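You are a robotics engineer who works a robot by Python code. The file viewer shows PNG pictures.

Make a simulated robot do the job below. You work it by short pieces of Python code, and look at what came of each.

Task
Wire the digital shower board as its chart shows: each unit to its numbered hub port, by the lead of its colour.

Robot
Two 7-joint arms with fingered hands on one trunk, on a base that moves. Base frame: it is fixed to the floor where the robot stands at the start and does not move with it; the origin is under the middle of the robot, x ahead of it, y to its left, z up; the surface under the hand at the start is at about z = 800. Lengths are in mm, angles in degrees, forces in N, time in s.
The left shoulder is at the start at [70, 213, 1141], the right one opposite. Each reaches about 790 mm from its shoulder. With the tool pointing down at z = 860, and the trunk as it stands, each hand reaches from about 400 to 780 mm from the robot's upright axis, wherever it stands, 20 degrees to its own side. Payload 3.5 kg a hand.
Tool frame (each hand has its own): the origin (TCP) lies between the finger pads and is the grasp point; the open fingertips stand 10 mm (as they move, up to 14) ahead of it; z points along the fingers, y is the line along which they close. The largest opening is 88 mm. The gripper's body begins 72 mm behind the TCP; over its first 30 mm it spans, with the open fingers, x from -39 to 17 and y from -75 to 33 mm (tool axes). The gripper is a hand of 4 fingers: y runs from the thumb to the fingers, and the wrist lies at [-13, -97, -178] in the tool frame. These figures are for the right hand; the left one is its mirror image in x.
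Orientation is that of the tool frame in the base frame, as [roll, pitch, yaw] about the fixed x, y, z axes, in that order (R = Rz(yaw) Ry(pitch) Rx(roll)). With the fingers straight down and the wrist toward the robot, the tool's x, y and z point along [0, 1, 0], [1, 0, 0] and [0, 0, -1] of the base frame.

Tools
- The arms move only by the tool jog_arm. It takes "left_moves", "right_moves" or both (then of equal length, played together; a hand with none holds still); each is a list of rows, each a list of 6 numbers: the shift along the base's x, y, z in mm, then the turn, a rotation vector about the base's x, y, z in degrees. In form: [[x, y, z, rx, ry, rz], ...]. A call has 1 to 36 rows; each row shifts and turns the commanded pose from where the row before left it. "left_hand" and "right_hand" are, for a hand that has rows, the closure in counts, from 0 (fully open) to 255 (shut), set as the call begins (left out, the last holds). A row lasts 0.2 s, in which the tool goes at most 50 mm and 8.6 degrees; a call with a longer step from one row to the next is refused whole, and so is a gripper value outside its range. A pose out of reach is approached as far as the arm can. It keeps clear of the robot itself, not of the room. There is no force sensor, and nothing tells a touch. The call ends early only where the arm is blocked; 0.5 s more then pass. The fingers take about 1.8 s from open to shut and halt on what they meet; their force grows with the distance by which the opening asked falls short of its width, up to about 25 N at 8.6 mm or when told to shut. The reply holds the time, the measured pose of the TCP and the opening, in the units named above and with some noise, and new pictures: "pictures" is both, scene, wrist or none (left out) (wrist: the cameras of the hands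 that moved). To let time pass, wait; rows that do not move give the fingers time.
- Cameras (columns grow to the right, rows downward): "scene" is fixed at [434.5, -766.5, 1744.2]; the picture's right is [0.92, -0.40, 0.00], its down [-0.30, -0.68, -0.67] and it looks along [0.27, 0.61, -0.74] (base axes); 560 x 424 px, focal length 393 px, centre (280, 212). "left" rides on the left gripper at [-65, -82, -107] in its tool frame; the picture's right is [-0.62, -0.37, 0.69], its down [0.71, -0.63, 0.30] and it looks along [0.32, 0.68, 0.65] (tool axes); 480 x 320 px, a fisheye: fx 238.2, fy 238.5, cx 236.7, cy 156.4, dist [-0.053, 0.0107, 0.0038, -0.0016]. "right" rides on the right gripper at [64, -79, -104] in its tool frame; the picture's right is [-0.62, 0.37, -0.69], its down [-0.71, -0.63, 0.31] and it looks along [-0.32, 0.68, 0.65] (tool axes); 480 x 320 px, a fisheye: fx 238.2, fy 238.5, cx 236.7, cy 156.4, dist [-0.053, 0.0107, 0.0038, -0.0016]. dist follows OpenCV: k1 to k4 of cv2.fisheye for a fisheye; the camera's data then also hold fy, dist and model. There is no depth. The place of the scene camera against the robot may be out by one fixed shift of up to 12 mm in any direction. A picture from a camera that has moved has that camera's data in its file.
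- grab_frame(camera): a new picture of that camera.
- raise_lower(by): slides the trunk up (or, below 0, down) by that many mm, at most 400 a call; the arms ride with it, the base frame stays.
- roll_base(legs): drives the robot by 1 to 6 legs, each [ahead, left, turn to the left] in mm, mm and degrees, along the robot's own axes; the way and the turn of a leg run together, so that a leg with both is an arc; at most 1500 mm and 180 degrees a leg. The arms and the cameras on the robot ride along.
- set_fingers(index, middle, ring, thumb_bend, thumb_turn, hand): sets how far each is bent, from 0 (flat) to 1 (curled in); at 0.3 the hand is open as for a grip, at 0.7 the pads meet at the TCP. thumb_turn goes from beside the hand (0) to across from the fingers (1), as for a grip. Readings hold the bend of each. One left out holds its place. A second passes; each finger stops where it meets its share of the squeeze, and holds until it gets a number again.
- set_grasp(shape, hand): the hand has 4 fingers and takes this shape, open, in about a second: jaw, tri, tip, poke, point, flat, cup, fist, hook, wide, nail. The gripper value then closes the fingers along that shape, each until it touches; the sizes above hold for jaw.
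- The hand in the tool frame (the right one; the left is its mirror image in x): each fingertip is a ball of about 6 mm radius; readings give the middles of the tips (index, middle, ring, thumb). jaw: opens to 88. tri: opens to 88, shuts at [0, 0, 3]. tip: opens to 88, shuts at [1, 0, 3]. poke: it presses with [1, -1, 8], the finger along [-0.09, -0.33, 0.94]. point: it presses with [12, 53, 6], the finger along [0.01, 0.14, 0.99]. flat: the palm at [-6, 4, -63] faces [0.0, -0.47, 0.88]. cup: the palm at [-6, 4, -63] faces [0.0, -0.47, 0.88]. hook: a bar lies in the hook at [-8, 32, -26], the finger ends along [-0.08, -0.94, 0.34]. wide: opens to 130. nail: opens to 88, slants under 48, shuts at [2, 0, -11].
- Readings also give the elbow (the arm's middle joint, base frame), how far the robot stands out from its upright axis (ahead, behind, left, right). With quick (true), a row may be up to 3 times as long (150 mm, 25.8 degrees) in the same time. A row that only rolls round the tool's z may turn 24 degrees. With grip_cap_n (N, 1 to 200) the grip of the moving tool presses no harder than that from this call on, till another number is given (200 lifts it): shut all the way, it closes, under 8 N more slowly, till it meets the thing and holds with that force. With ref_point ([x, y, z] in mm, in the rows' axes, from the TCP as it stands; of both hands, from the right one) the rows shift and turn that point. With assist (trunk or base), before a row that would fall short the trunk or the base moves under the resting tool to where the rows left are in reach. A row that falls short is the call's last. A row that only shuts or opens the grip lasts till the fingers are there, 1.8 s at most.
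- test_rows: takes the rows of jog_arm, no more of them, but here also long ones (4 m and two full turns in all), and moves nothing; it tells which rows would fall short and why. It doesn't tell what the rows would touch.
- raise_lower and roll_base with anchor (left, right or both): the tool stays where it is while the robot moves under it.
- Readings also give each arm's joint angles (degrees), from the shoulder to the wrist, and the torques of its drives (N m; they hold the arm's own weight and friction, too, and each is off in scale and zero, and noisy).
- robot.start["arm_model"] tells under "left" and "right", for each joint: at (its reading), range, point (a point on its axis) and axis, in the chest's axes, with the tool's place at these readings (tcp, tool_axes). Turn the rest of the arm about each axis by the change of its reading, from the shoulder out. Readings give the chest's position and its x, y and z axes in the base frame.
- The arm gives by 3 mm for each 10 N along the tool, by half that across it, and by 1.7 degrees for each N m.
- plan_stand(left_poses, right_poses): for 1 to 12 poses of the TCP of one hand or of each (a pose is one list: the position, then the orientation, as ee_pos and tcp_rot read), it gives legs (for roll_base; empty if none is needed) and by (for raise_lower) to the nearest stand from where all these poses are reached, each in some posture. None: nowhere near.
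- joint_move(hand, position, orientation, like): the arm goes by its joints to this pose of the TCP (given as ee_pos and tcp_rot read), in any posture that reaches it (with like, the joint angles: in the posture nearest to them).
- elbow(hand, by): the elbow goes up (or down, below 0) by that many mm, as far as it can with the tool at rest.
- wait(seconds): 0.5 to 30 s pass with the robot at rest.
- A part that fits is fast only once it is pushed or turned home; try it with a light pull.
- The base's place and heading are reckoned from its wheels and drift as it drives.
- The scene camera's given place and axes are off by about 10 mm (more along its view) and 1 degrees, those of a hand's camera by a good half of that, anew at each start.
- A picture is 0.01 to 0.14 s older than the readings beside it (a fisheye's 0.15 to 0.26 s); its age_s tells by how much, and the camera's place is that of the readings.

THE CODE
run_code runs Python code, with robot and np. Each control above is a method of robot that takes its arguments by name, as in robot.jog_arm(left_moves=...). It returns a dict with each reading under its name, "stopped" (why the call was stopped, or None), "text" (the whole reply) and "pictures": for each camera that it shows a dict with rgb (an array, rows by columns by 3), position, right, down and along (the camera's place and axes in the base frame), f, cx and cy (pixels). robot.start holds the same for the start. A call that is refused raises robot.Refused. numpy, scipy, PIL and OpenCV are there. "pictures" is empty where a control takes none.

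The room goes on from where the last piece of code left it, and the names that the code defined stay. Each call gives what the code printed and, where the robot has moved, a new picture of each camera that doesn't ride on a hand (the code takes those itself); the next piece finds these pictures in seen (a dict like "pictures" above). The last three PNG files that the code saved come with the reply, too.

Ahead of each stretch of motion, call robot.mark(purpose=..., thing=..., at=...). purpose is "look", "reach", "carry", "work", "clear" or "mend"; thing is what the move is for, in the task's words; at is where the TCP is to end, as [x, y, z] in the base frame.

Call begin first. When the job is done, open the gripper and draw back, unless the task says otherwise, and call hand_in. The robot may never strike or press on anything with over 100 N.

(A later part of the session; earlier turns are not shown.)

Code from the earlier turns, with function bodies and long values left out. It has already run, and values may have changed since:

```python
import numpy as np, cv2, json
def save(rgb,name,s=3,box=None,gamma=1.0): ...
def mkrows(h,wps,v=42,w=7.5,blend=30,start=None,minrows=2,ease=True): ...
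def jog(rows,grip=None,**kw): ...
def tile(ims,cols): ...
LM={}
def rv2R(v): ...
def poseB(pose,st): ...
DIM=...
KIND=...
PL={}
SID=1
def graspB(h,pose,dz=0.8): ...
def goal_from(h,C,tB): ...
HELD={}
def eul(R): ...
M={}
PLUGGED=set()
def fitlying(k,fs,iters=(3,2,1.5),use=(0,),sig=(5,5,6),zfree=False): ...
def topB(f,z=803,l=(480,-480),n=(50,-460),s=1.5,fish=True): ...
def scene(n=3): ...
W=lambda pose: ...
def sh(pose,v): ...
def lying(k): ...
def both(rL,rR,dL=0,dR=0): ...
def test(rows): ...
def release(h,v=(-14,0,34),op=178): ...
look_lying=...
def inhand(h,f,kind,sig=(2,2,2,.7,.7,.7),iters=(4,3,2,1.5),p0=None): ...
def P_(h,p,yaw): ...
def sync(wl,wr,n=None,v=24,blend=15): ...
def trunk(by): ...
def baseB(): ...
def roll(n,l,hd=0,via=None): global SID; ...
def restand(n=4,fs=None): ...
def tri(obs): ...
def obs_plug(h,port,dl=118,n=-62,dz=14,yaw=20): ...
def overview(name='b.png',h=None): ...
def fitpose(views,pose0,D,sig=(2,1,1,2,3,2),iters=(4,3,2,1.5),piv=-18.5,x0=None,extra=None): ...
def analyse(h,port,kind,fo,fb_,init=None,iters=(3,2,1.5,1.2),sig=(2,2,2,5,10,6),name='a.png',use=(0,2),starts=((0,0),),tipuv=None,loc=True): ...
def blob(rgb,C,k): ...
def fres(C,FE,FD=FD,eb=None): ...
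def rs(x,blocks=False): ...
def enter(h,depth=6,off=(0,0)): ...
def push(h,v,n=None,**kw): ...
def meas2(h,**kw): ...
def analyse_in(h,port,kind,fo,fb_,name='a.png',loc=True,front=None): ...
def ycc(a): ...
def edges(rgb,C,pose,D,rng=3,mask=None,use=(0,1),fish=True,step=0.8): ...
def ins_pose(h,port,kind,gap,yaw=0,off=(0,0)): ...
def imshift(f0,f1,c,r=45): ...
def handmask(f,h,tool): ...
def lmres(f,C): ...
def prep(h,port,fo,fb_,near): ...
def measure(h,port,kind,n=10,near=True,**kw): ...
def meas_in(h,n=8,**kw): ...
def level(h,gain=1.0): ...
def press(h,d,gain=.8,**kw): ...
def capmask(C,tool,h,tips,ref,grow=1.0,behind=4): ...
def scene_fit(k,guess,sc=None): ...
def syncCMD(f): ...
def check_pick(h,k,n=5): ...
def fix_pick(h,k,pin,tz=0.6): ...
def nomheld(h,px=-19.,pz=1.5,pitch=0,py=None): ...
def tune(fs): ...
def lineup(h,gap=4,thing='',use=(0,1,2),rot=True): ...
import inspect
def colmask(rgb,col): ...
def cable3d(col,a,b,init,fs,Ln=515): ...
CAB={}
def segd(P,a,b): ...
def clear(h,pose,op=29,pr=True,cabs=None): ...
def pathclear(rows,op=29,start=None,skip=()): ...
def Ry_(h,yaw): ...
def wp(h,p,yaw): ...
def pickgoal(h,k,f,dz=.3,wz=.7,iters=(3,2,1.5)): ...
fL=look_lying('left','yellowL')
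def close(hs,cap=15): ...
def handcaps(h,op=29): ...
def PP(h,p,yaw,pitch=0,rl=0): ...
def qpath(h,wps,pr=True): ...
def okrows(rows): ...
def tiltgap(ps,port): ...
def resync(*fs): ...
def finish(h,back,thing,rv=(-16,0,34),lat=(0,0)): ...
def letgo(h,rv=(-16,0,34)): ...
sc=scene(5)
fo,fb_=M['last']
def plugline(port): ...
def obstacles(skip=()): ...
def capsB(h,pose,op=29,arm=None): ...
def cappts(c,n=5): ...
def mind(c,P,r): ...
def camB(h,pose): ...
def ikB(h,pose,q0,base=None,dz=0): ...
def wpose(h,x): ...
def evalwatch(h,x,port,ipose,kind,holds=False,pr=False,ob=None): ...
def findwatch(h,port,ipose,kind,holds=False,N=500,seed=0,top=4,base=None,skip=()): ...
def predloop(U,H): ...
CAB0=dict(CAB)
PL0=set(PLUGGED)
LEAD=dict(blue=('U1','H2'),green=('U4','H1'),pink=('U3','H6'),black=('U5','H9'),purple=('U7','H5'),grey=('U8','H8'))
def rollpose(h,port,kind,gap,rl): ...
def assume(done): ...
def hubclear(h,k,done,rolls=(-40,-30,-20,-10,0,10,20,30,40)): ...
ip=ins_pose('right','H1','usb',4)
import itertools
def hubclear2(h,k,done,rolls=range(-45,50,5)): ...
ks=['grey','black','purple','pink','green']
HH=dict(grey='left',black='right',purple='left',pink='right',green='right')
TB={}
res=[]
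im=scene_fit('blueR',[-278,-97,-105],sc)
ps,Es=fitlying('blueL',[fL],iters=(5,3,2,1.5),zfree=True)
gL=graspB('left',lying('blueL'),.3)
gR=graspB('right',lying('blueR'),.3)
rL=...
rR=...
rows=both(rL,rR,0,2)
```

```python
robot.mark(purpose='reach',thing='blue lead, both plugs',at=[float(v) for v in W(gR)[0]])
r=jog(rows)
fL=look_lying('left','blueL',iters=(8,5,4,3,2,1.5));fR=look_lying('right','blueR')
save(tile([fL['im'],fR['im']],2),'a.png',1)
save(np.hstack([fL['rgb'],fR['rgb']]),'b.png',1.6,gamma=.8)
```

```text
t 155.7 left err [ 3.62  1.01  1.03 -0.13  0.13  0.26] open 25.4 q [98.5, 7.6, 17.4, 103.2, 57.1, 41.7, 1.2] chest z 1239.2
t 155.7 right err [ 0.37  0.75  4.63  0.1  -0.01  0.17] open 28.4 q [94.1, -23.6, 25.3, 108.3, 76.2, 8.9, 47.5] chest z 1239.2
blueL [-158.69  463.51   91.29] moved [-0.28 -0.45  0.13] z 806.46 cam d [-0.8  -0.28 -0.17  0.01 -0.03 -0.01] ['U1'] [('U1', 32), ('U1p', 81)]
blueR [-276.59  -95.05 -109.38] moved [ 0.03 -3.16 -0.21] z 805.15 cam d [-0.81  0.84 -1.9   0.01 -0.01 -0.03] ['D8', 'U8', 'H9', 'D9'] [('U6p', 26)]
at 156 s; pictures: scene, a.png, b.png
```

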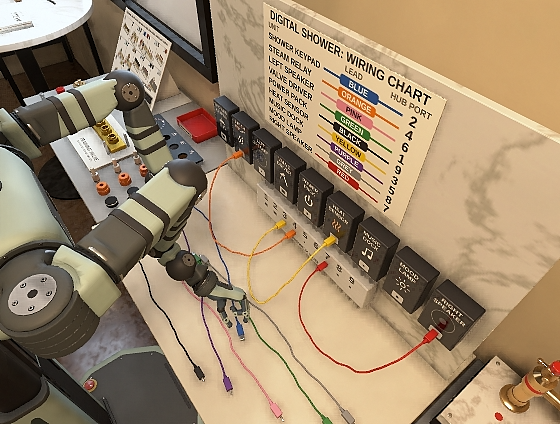

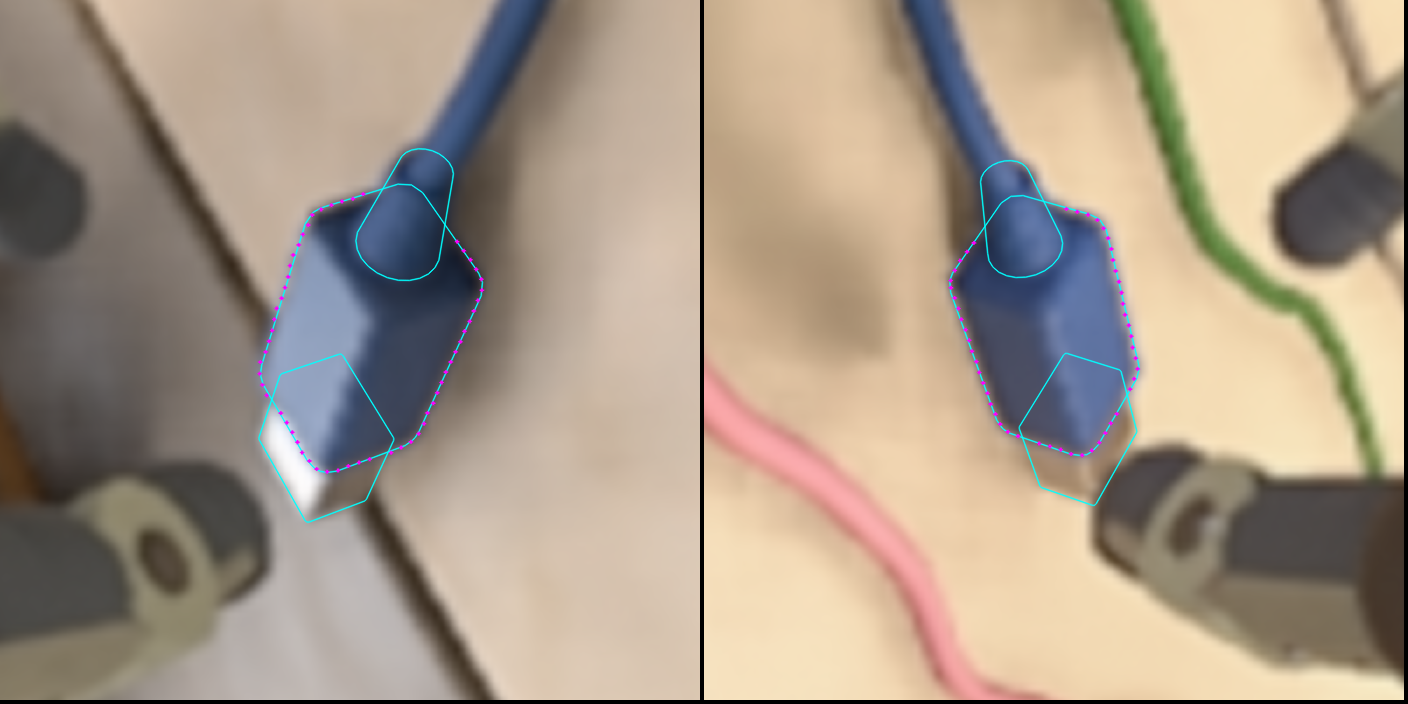

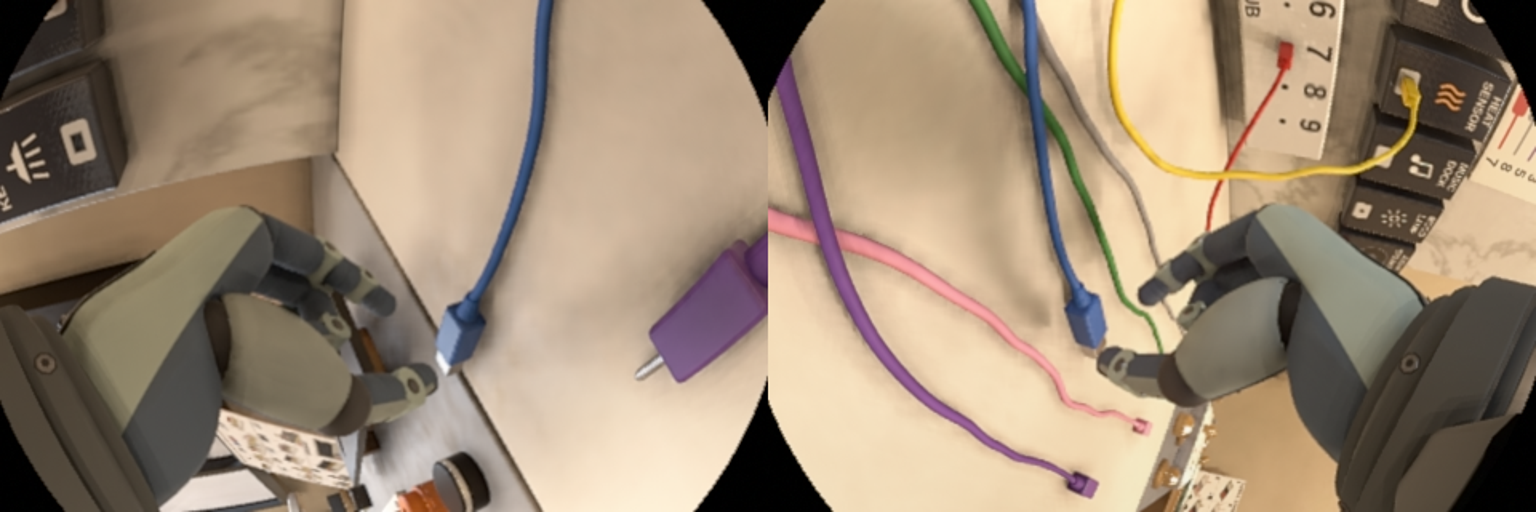

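```python
def pickgoal(h,k,f,dz=.5,wz=.7,iters=(3,2,1.5),dx=0):
    p0,_=fitlying(k,[f],iters=iters);p1,_=fitlying(k,[f],iters=iters,zfree=True)
    p=p0[0]*(1-wz)+p1[0]*wz;print(k,'at',p,'yaw',eul(p1[1])[2].round(1))
    return goal_from(h,f['C'],graspB(h,(p+p1[1]@[dx,0,0],p1[1]),dz))
gr=pickgoal('right','blueR',fR,dz=.2,dx=-1);gl=pickgoal('left','blueL',fL,dz=.8,dx=-.5)
rows=both(mkrows('left',[gl],v=10,w=4),mkrows('right',[gr],v=10,w=4));ok=test(rows)
if ok:
    r=jog(rows)
    f1,pinL=check_pick('left','blueL');f2,pinR=check_pick('right','blueR');save(tile([f1['im'],f2['im']],2),'a.png',1)
```

```text
blueR at [-276.47  -95.82  804.77] yaw -109.7
blueL at [-158.72  463.44  806.5 ] yaw 91.3
5 rows: ['every row is in reach']
t 157.2 left err [ 2.15  2.42  0.14 -0.2  -0.    0.43] open 26.0 q [93.5, 6.6, 16.7, 98.7, 56.1, 42.6, 1.3] chest z 1237.9
t 157.2 right err [ 1.16  1.89  4.14 -0.01 -0.16  0.49] open 28.5 q [89.0, -23.8, 21.6, 102.4, 74.8, 10.0, 45.7] chest z 1237.9
left blueL pinch in plug frame [-19.83   0.66   2.06] plug moved [ 1.06  0.77 -1.48] 0.6 tips [ -0.4  18.9   3.1   0.4 -19.8   2. ]
right blueR pinch in plug frame [-20.14   0.61   1.48] plug moved [ 0.01 -0.62 -0.1 ] -1.1 tips [  0.6  19.3   2.9  -1.2 -19.6   1.4]
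at 157 s; pictures: scene, a.png
```

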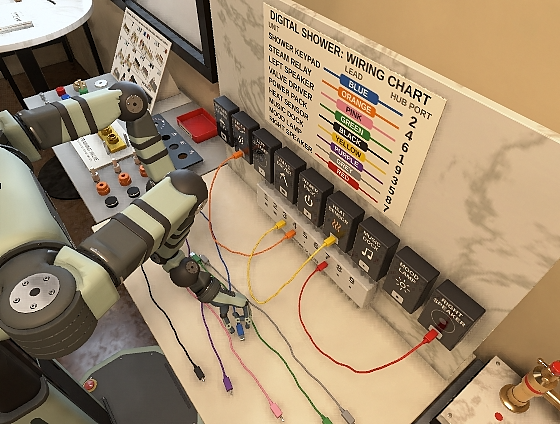

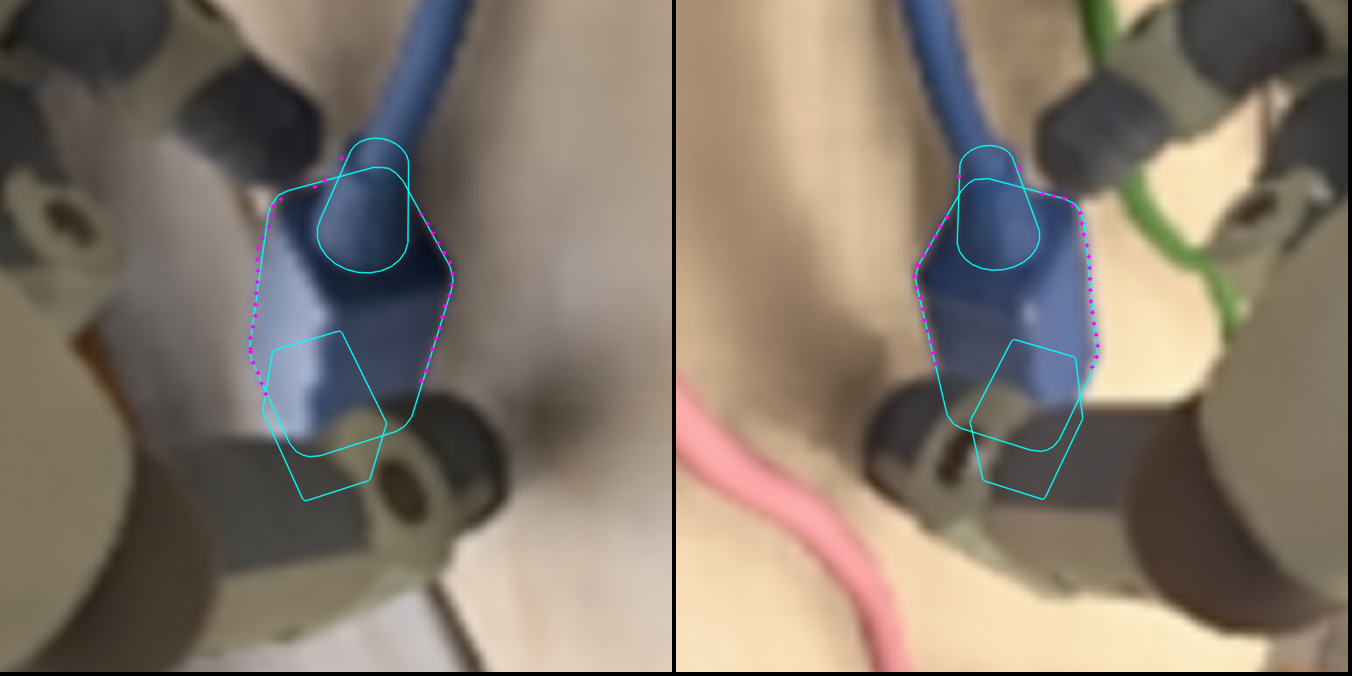

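```python
close(['left','right'],15)
syncCMD(f1);syncCMD(f2)
HELD['left']=nomheld('left',-18.5,1.8,pitch=-3,py=1.0);HELD['right']=nomheld('right',-18,1.8,pitch=-3,py=.7)
ip=ins_pose('right','H2','usb',4);xw=np.array([-63,334,837,28,3,0.]);evalwatch('left',xw,'H2',ip,'usb',True,True)
def boots(wl,wr):
    for a,b in zip(wl,wr):
        pa=poseB(a,SID);pb=poseB(b,SID)
        ba=pa[0]+pa[1]@(HELD['left'][0]+HELD['left'][1]@[-38,0,0]);bb=pb[0]+pb[1]@(HELD['right'][0]+HELD['right'][1]@[-38,0,0]);print('   boots',ba.round(),bb.round(),np.linalg.norm(ba-bb).round())
wl=[PP('left',(-190,462,845),88),PP('left',(-215,450,905),76,0,8),PP('left',(-195,415,950),52,0,8),PP('left',(-125,385,890),32),W(wpose('left',xw))]
wr=[PP('right',(-272,-92,845),-104),PP('right',(-245,-45,910),-88,0,-8),PP('right',(-190,65,955),-55,0,-10),PP('right',(-115,128,915),-14),W(ins_pose('right','H2','usb',14))]
rows=sync(wl,wr,v=32,blend=14);ok=test(rows);pathclear(rows,op=9);boots(wl,wr)
```

```text
t 158.2 left err [ 2.95  2.22  1.94 -0.2  -0.    0.43] open 7.7 q [93.6, 6.6, 16.7, 98.7, 56.1, 42.6, 1.3] chest z 1238.5
t 158.2 right err [ 2.26  1.99  4.04 -0.13 -0.31  0.31] open 10.4 q [89.0, -23.8, 21.6, 102.2, 75.0, 9.7, 45.8] chest z 1238.5
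[[[-0.5, 11.7, 4.2], [0.4, -13.2, 2.5]], [[0.2, 15.4, 4.3], [-1.1, -10.4, 2.6]]]
[-63. 334. 837.  28.   3.   0.] cost 7.9 dist 292 az 46 el 3 | cable 19 hand 109 board 26 table 26 | img 24 los 11 7 37
20 rows: ['every row is in reach']
  left cables {'orange': (17, (12, 10, [-111.0, 287.0, 943.0]))} max n -50 min z 811
  right cables {'yellow': (19, (23, 9, [-54.0, 90.0, 869.0]))} max n -37 min z 809
   boots [-191.  424.  845.] [-263.  -55.  845.] 484.0
   boots [-224.  413.  905.] [-246.   -7.  910.] 421.0
   boots [-218.  385.  950.] [-212.   96.  955.] 289.0
   boots [-157.  365.  890.] [-152.  137.  915.] 229.0
   boots [-78. 325. 833.] [-64. 135. 871.] 194.0
at 158 s; pictures: scene
```

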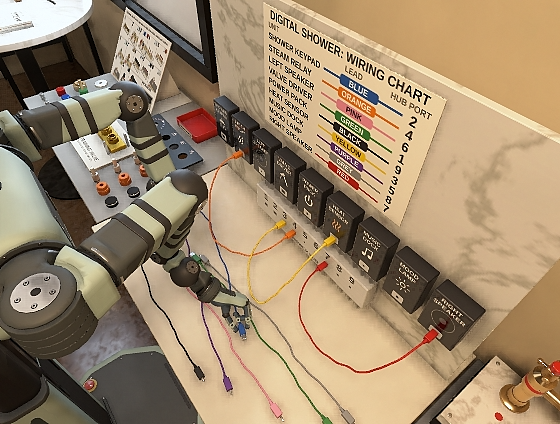

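```python
wl=[PP('left',(-205,465,845),88),PP('left',(-218,462,895),80,0,8),PP('left',(-200,425,965),56,0,8),PP('left',(-125,385,895),32),W(wpose('left',xw))]
wr=[PP('right',(-272,-97,845),-102),PP('right',(-252,-92,895),-88,0,-8),PP('right',(-192,50,968),-55,0,-10),PP('right',(-115,128,918),-14),W(ins_pose('right','H2','usb',14))]
rows=sync(wl,wr,v=32,blend=12);ok=test(rows);pathclear(rows,op=9);boots(wl,wr)
if ok:
    robot.mark(purpose='carry',thing='blue lead to hub port 2',at=[float(v) for v in wr[-1][0]])
    r=jog(rows)
    ps=measure('right','H2','usb',near=False,starts=[(0,0),(6,0),(-4,0)],use=(0,1,2))
    overview(h='right')
    sc=scene(3);save(topB(sc,fish=False),'c.png',1)
```

```text
21 rows: ['every row is in reach']
  left cables {'orange': (18, (11, 10, [-111.0, 287.0, 943.0]))} max n -50 min z 809
  right cables {'yellow': (20, (23, 9, [-54.0, 90.0, 869.0]))} max n -37 min z 807
   boots [-206.  427.  845.] [-264.  -60.  845.] 490.0
   boots [-225.  425.  895.] [-253.  -54.  895.] 479.0
   boots [-221.  393.  965.] [-214.   81.  968.] 312.0
   boots [-157.  365.  895.] [-152.  137.  918.] 229.0
   boots [-78. 325. 833.] [-64. 135. 871.] 194.0
t 162.9 left err [ 2.73 -0.94  2.3  -0.19  0.1  -0.06] open 12.1 q [97.8, 31.0, 20.9, 93.9, -17.6, 23.9, -111.8] chest z 1238.5
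t 162.9 right err [ 0.66 -2.79 -3.11 -0.34  0.03  0.07] open 8.6 q [101.4, -1.6, 17.6, 80.8, -20.3, 11.1, -100.2] chest z 1238.5
  start 0 0 score 121.3 [-14.38  -1.68  -3.31] [-2.49  1.73 -3.49]
  start 6 0 score 121.2 [-14.38  -1.69  -3.31] [-2.5   1.74 -3.49]
  start -4 0 score 121.4 [-14.39  -1.69  -3.3 ] [-2.53  1.73 -3.49]
cams [-0.86  0.67  0.75 -0.09 -0.1  -0.08] 2 95 [-2.29  1.61 -0.64 -0.03 -0.24 -0.04] 5 160
change [ 0.49  2.4  -0.06 -2.11  1.74 -3.48] score 121.0 | TIP [-14.39  -1.69  -3.3 ] front [-26.16  -0.96  -2.96] rot [-2.53  1.73 -3.49] pinch [-18.44  -1.77   1.8 ]
at 163 s; pictures: scene, a.png, b.png, c.png
```

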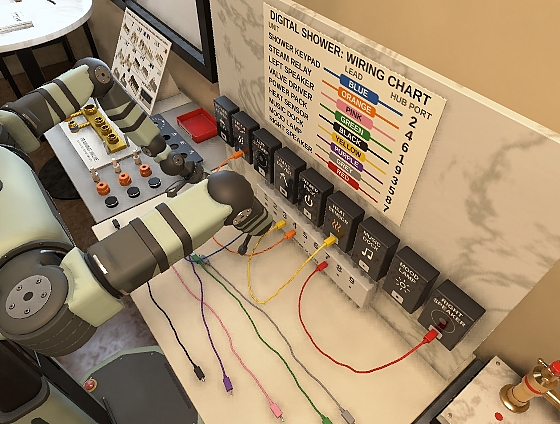

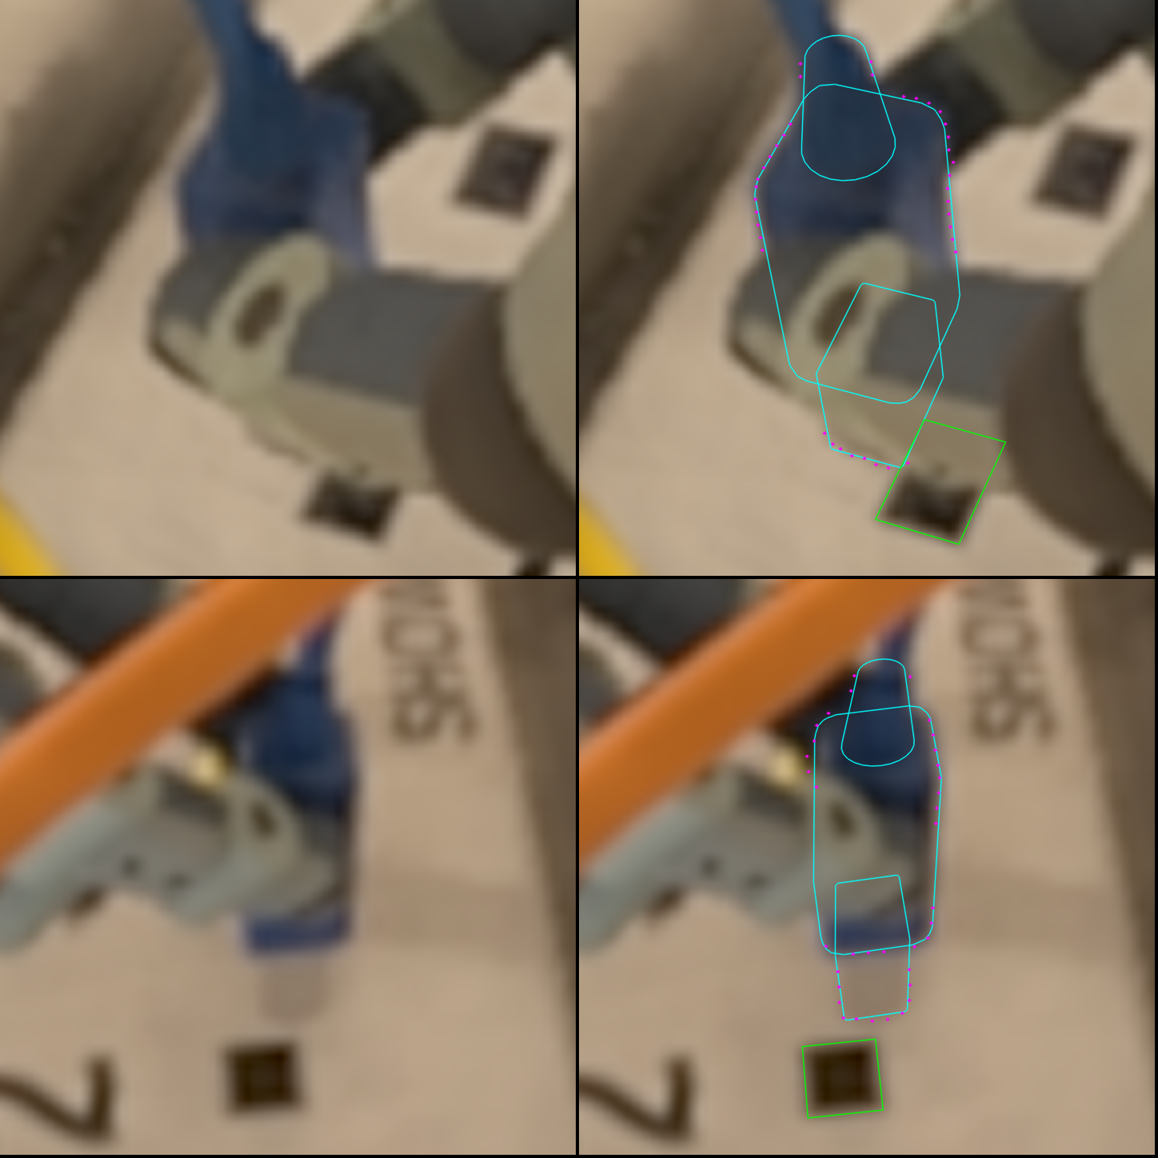

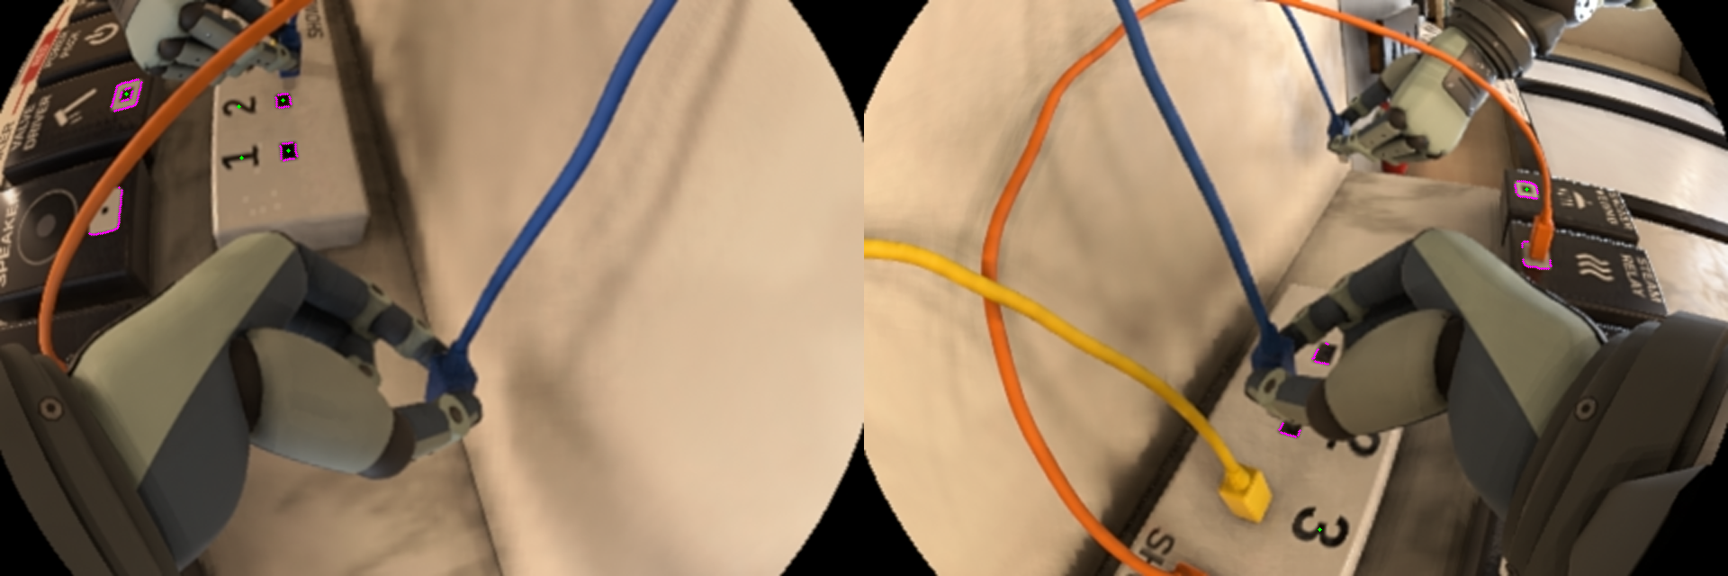

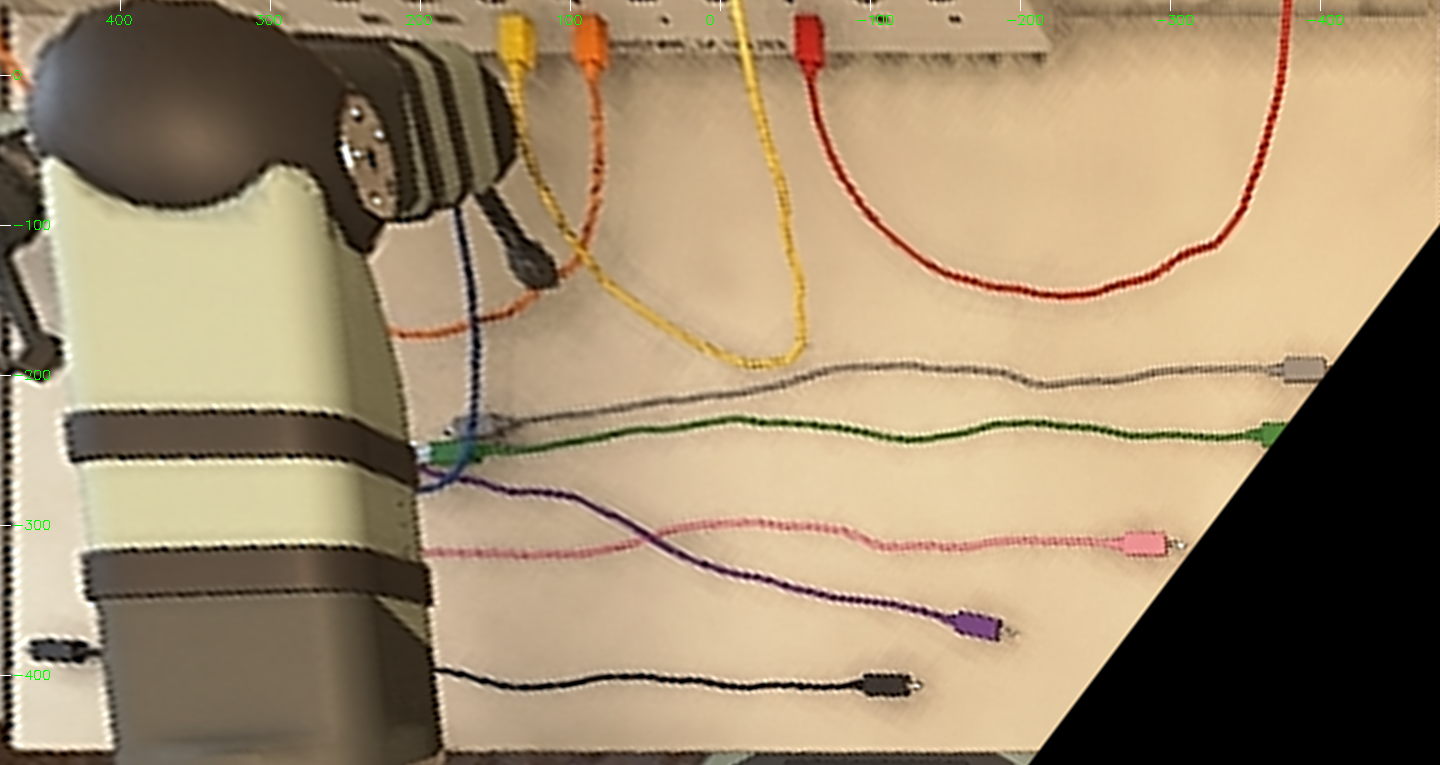

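```python
src=inspect.getsource(analyse).replace("vs=[(f['rgb'],f['C'],f['mask'],use) for f in (fo,fb_)];best=None","vs=[(fo['rgb'],fo['C'],fo['mask'],(0,2)),(fb_['rgb'],fb_['C'],fb_['mask'],use)];best=None")
SRC={'analyse':src};exec(src)
m=M['right'];ps=analyse('right','H2','usb',m['fo'],m['fb'],iters=(2,1.5,1.2),use=(0,1,2),loc=False,name=None)
ps=lineup('right',4,'blue lead into hub port 2')
```

```text
cams [-0.86  0.67  0.75 -0.09 -0.1  -0.08] 2 95 [-2.29  1.61 -0.64 -0.03 -0.24 -0.04] 5 160
change [-0.47  0.01  0.12 -0.19  0.42  2.34] score 108.0 | TIP [-14.81  -0.42  -3.45] front [-26.6   -0.17  -3.  ] rot [-2.67  2.21 -1.16] pinch [-18.05  -1.8    1.68]
t 164.2 right err [ 1.25 -0.31 -2.96 -0.37  0.12 -0.05] open 7.9 q [99.3, -0.4, 17.0, 77.7, -24.3, 10.6, -102.5] chest z 1238.5
watcher shift [-0.37  0.86]
cams [-0.74 -1.18  0.68 -0.29 -0.14 -0.05] 2 74 [-2.63  1.1  -0.4  -0.02  0.06 -0.09] 5 147
change [ 0.68  0.3  -0.38 -3.45 -1.72 -0.72] score 94.0 | TIP [-2.12  0.34  0.57] front [-13.91   0.49   0.23] rot [-3.66 -1.66 -0.79] pinch [-18.64  -2.22   1.93]
at 164 s; pictures: scene, a.png
```

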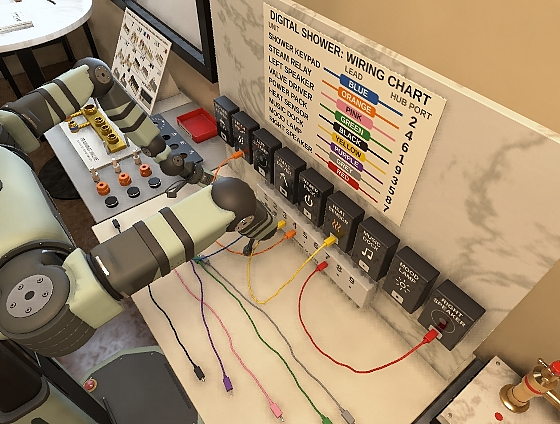

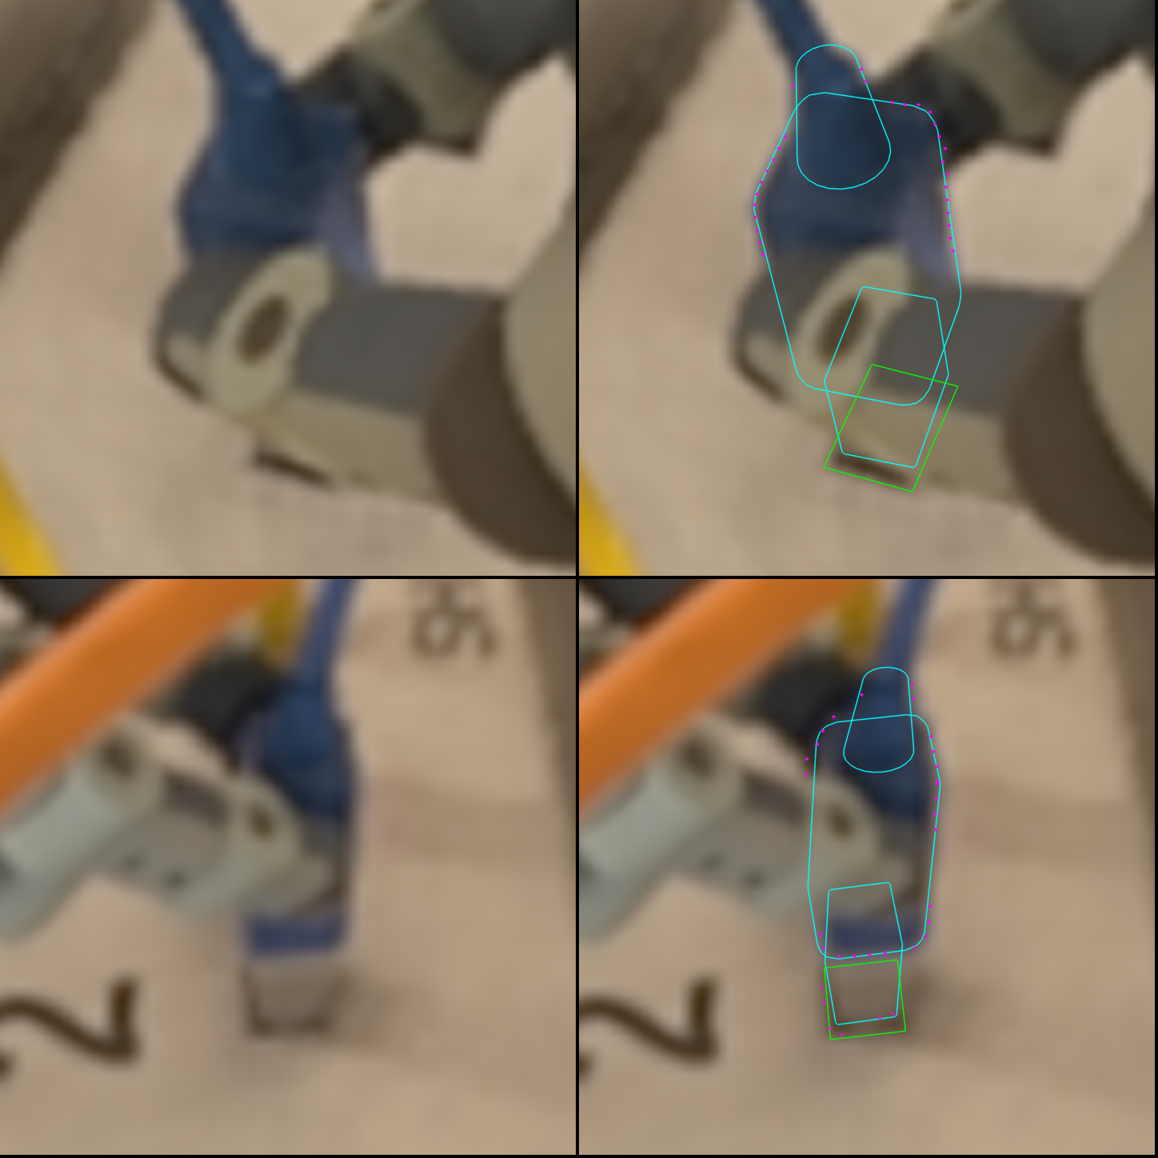

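```python
r=enter('right',8,off=(.1,.4))
ps=measure('right','H2','usb',iters=(2,1.5,1.2),sig=(2,1,1,3,3,2),use=(0,2))
```

```text
t 165.7 right err [-1.09  0.99 -2.99 -0.51  0.39  0.09] open 9.0 q [98.1, -0.8, 17.1, 74.0, -24.1, 8.1, -101.4] chest z 1237.6
[[0.0, 11.2, 3.6], [0.1, -9.8, 2.3]] F [ 5.05 -0.05 -0.09]
watcher shift [-0.07  1.14]
cams [ 0.26 -1.43  0.21 -0.3  -0.05 -0.13] 2 61 [-2.46 -0.55  0.19 -0.02 -0.   -0.17] 4 131
change [-1.45 -0.08  0.01  4.11 -0.45 -2.24] score 98.0 | TIP [ 5.47  0.4  -0.06] front [-6.31  1.   -0.43] rot [ 0.39 -1.81 -2.9 ] pinch [-17.09  -1.94   2.05]
at 166 s; pictures: scene, a.png
```

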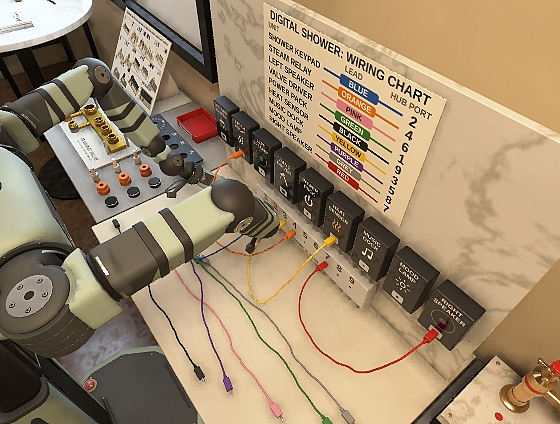

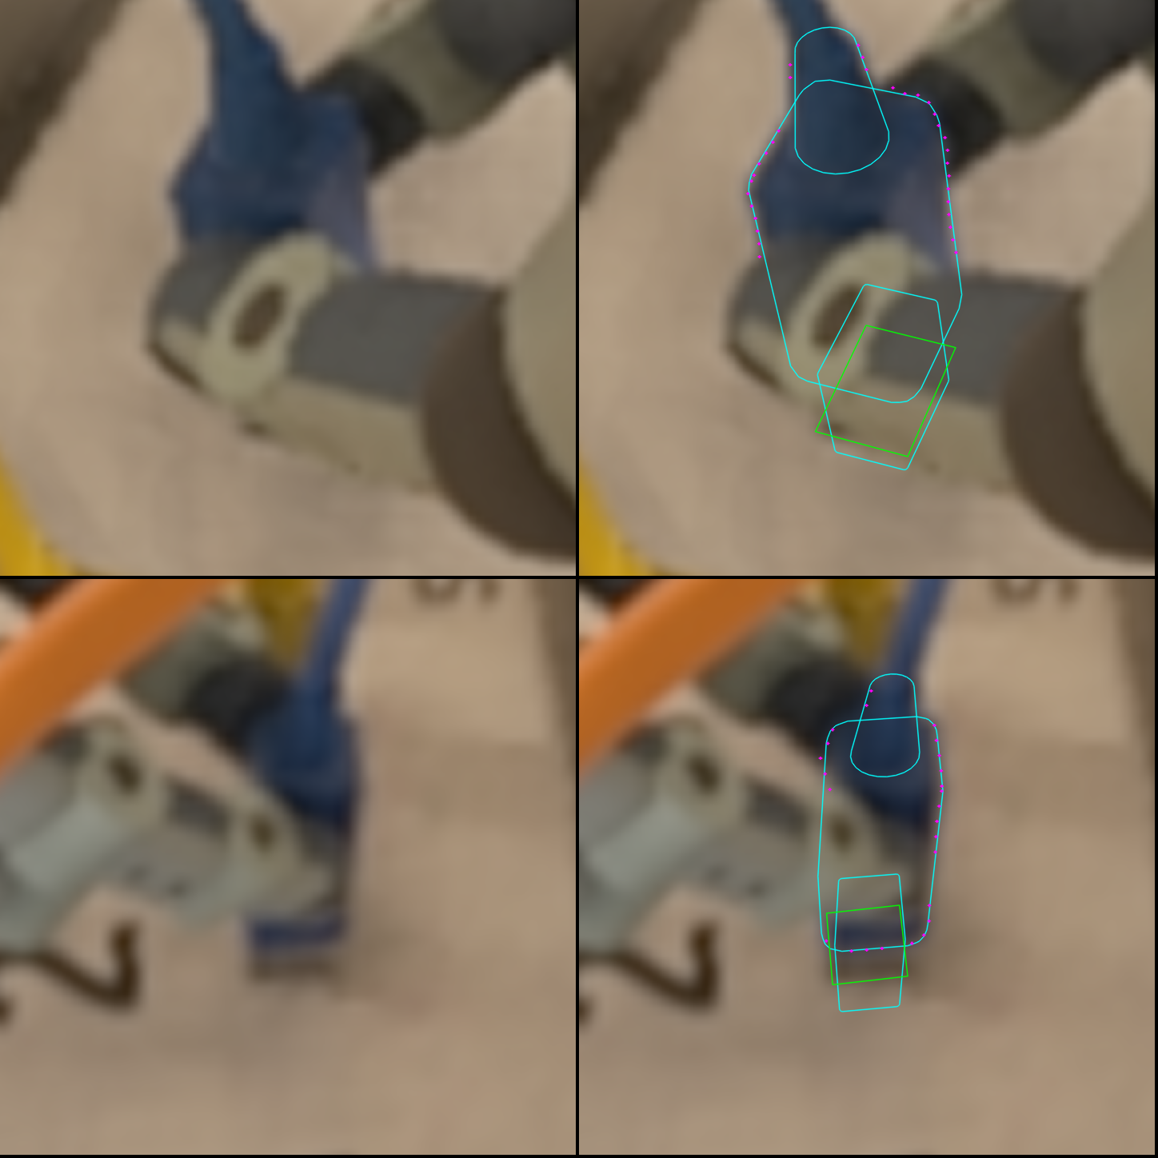

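```python
r=push('right',[11.5,-2.0,0.6],n=5)
ps=meas_in('right');print('gap',tiltgap(ps,'H2'))
```

```text
t 167.0 right err [-8.05  0.31 -3.69 -0.41  0.72  0.31] open 9.2 q [97.2, -0.8, 17.0, 71.3, -24.5, 5.9, -100.7] chest z 1238.0
[[3.1, 12.2, 3.1], [3.5, -9.0, 1.8]] F [14.08 -0.3  -2.34]
watcher shift [0.53 1.55]
IN: score 93.0 front [-4.61  0.43 -0.2 ] +- 0.13 depth 7.2 rot [-0.38 -2.71 -3.  ] pinch [-14.52  -1.98   2.56]
gap 3.96082378703887
at 167 s; pictures: scene, a.png
```

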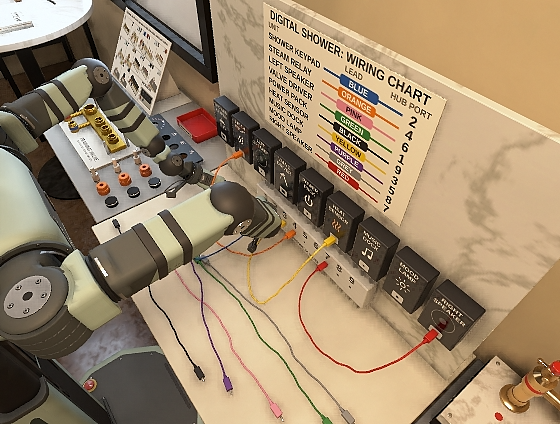

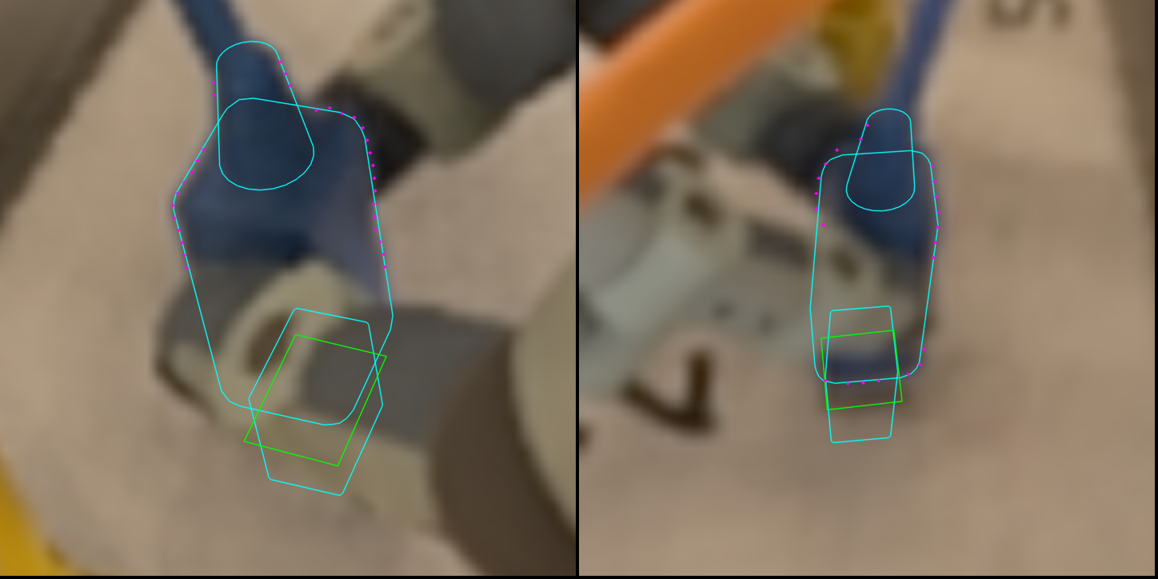

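```python
r=push('right',[3.5,-2.4,2.2],n=3)
ps=meas_in('right');print('gap',tiltgap(ps,'H2'))
```

```text
t 167.9 right err [-7.28  1.32 -4.79 -0.46  0.91  0.51] open 9.1 q [97.1, -0.7, 16.9, 70.3, -24.6, 4.9, -100.4] chest z 1238.7
[[3.1, 12.2, 3.1], [3.5, -9.0, 1.8]] F [14.79 -0.37 -2.88]
watcher shift [0.48 1.48]
IN: score 97.0 front [-0.09  0.16  0.01] +- 0.16 depth 11.7 rot [-1.73  0.72 -0.42] pinch [-14.76  -2.67   2.78]
gap -0.03569951735926976
at 168 s; pictures: scene, a.png
```

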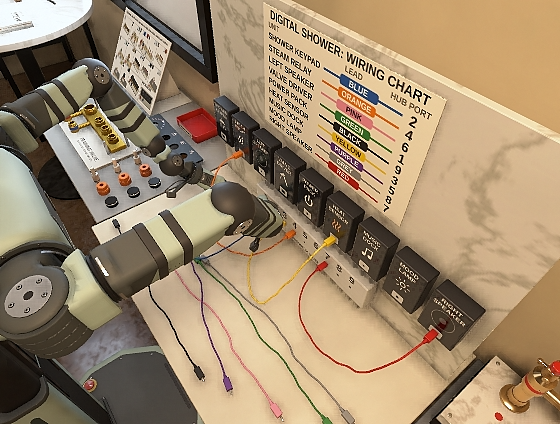

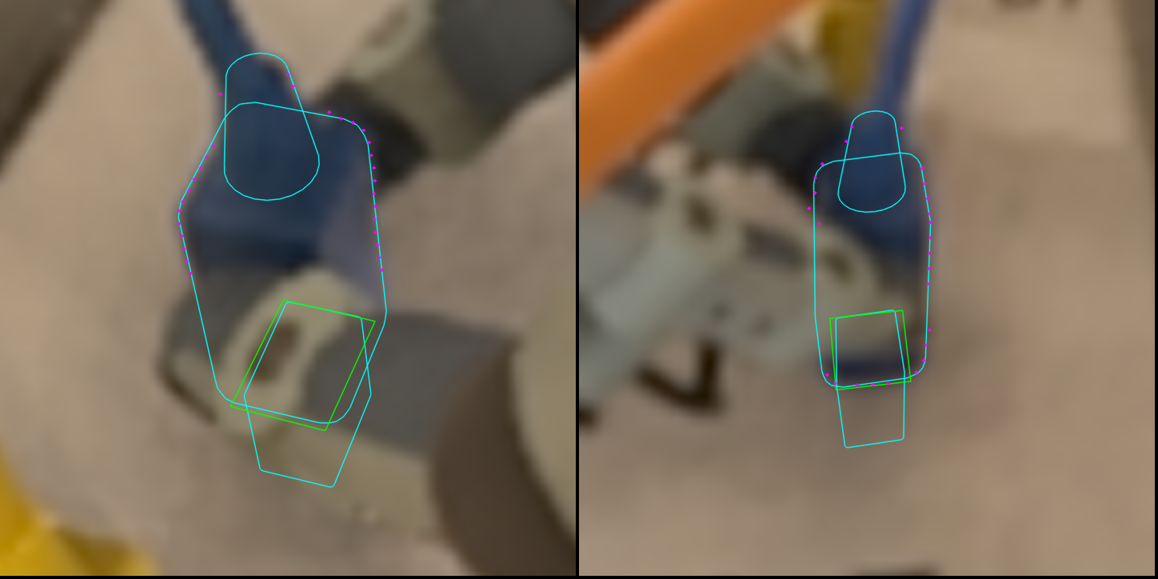

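```python
ok=finish('right',11,'blue plug in hub port 2',lat=(1.0,-1.0))
print(ok,PLUGGED)
```

```text
t 168.9 right err [ 1.48  1.86 -2.59 -0.31  0.23  0.01] open 8.7 q [97.9, -0.6, 16.7, 72.7, -24.7, 7.1, -101.0] chest z 1237.5
[[0.9, 13.1, 3.9], [0.3, -8.6, 1.8]] F [ 0.46 -2.9   0.93]
watcher shift [-0.28  0.71]
IN: score 98.0 front [0.18 0.04 0.01] +- 0.15 depth 12.0 rot [-1.35  0.43  0.14] pinch [-16.31  -2.58   2.34]
gap -0.24
t 171.3 right err [ 0.92 -0.75 -3.39 -0.45  0.1  -0.31] open 26.5 q [105.6, 1.3, 18.4, 83.5, -22.8, 10.0, -102.1] chest z 1237.5
watcher shift [-0.28  0.69]
H2 front [ 0.46  0.01 -0.08] rot [0.48 0.29 0.01]
True {'U6', 'H3', 'H2', 'H7', 'U9', 'H4', 'U2'}
at 171 s; pictures: scene, b.png, a.png
```

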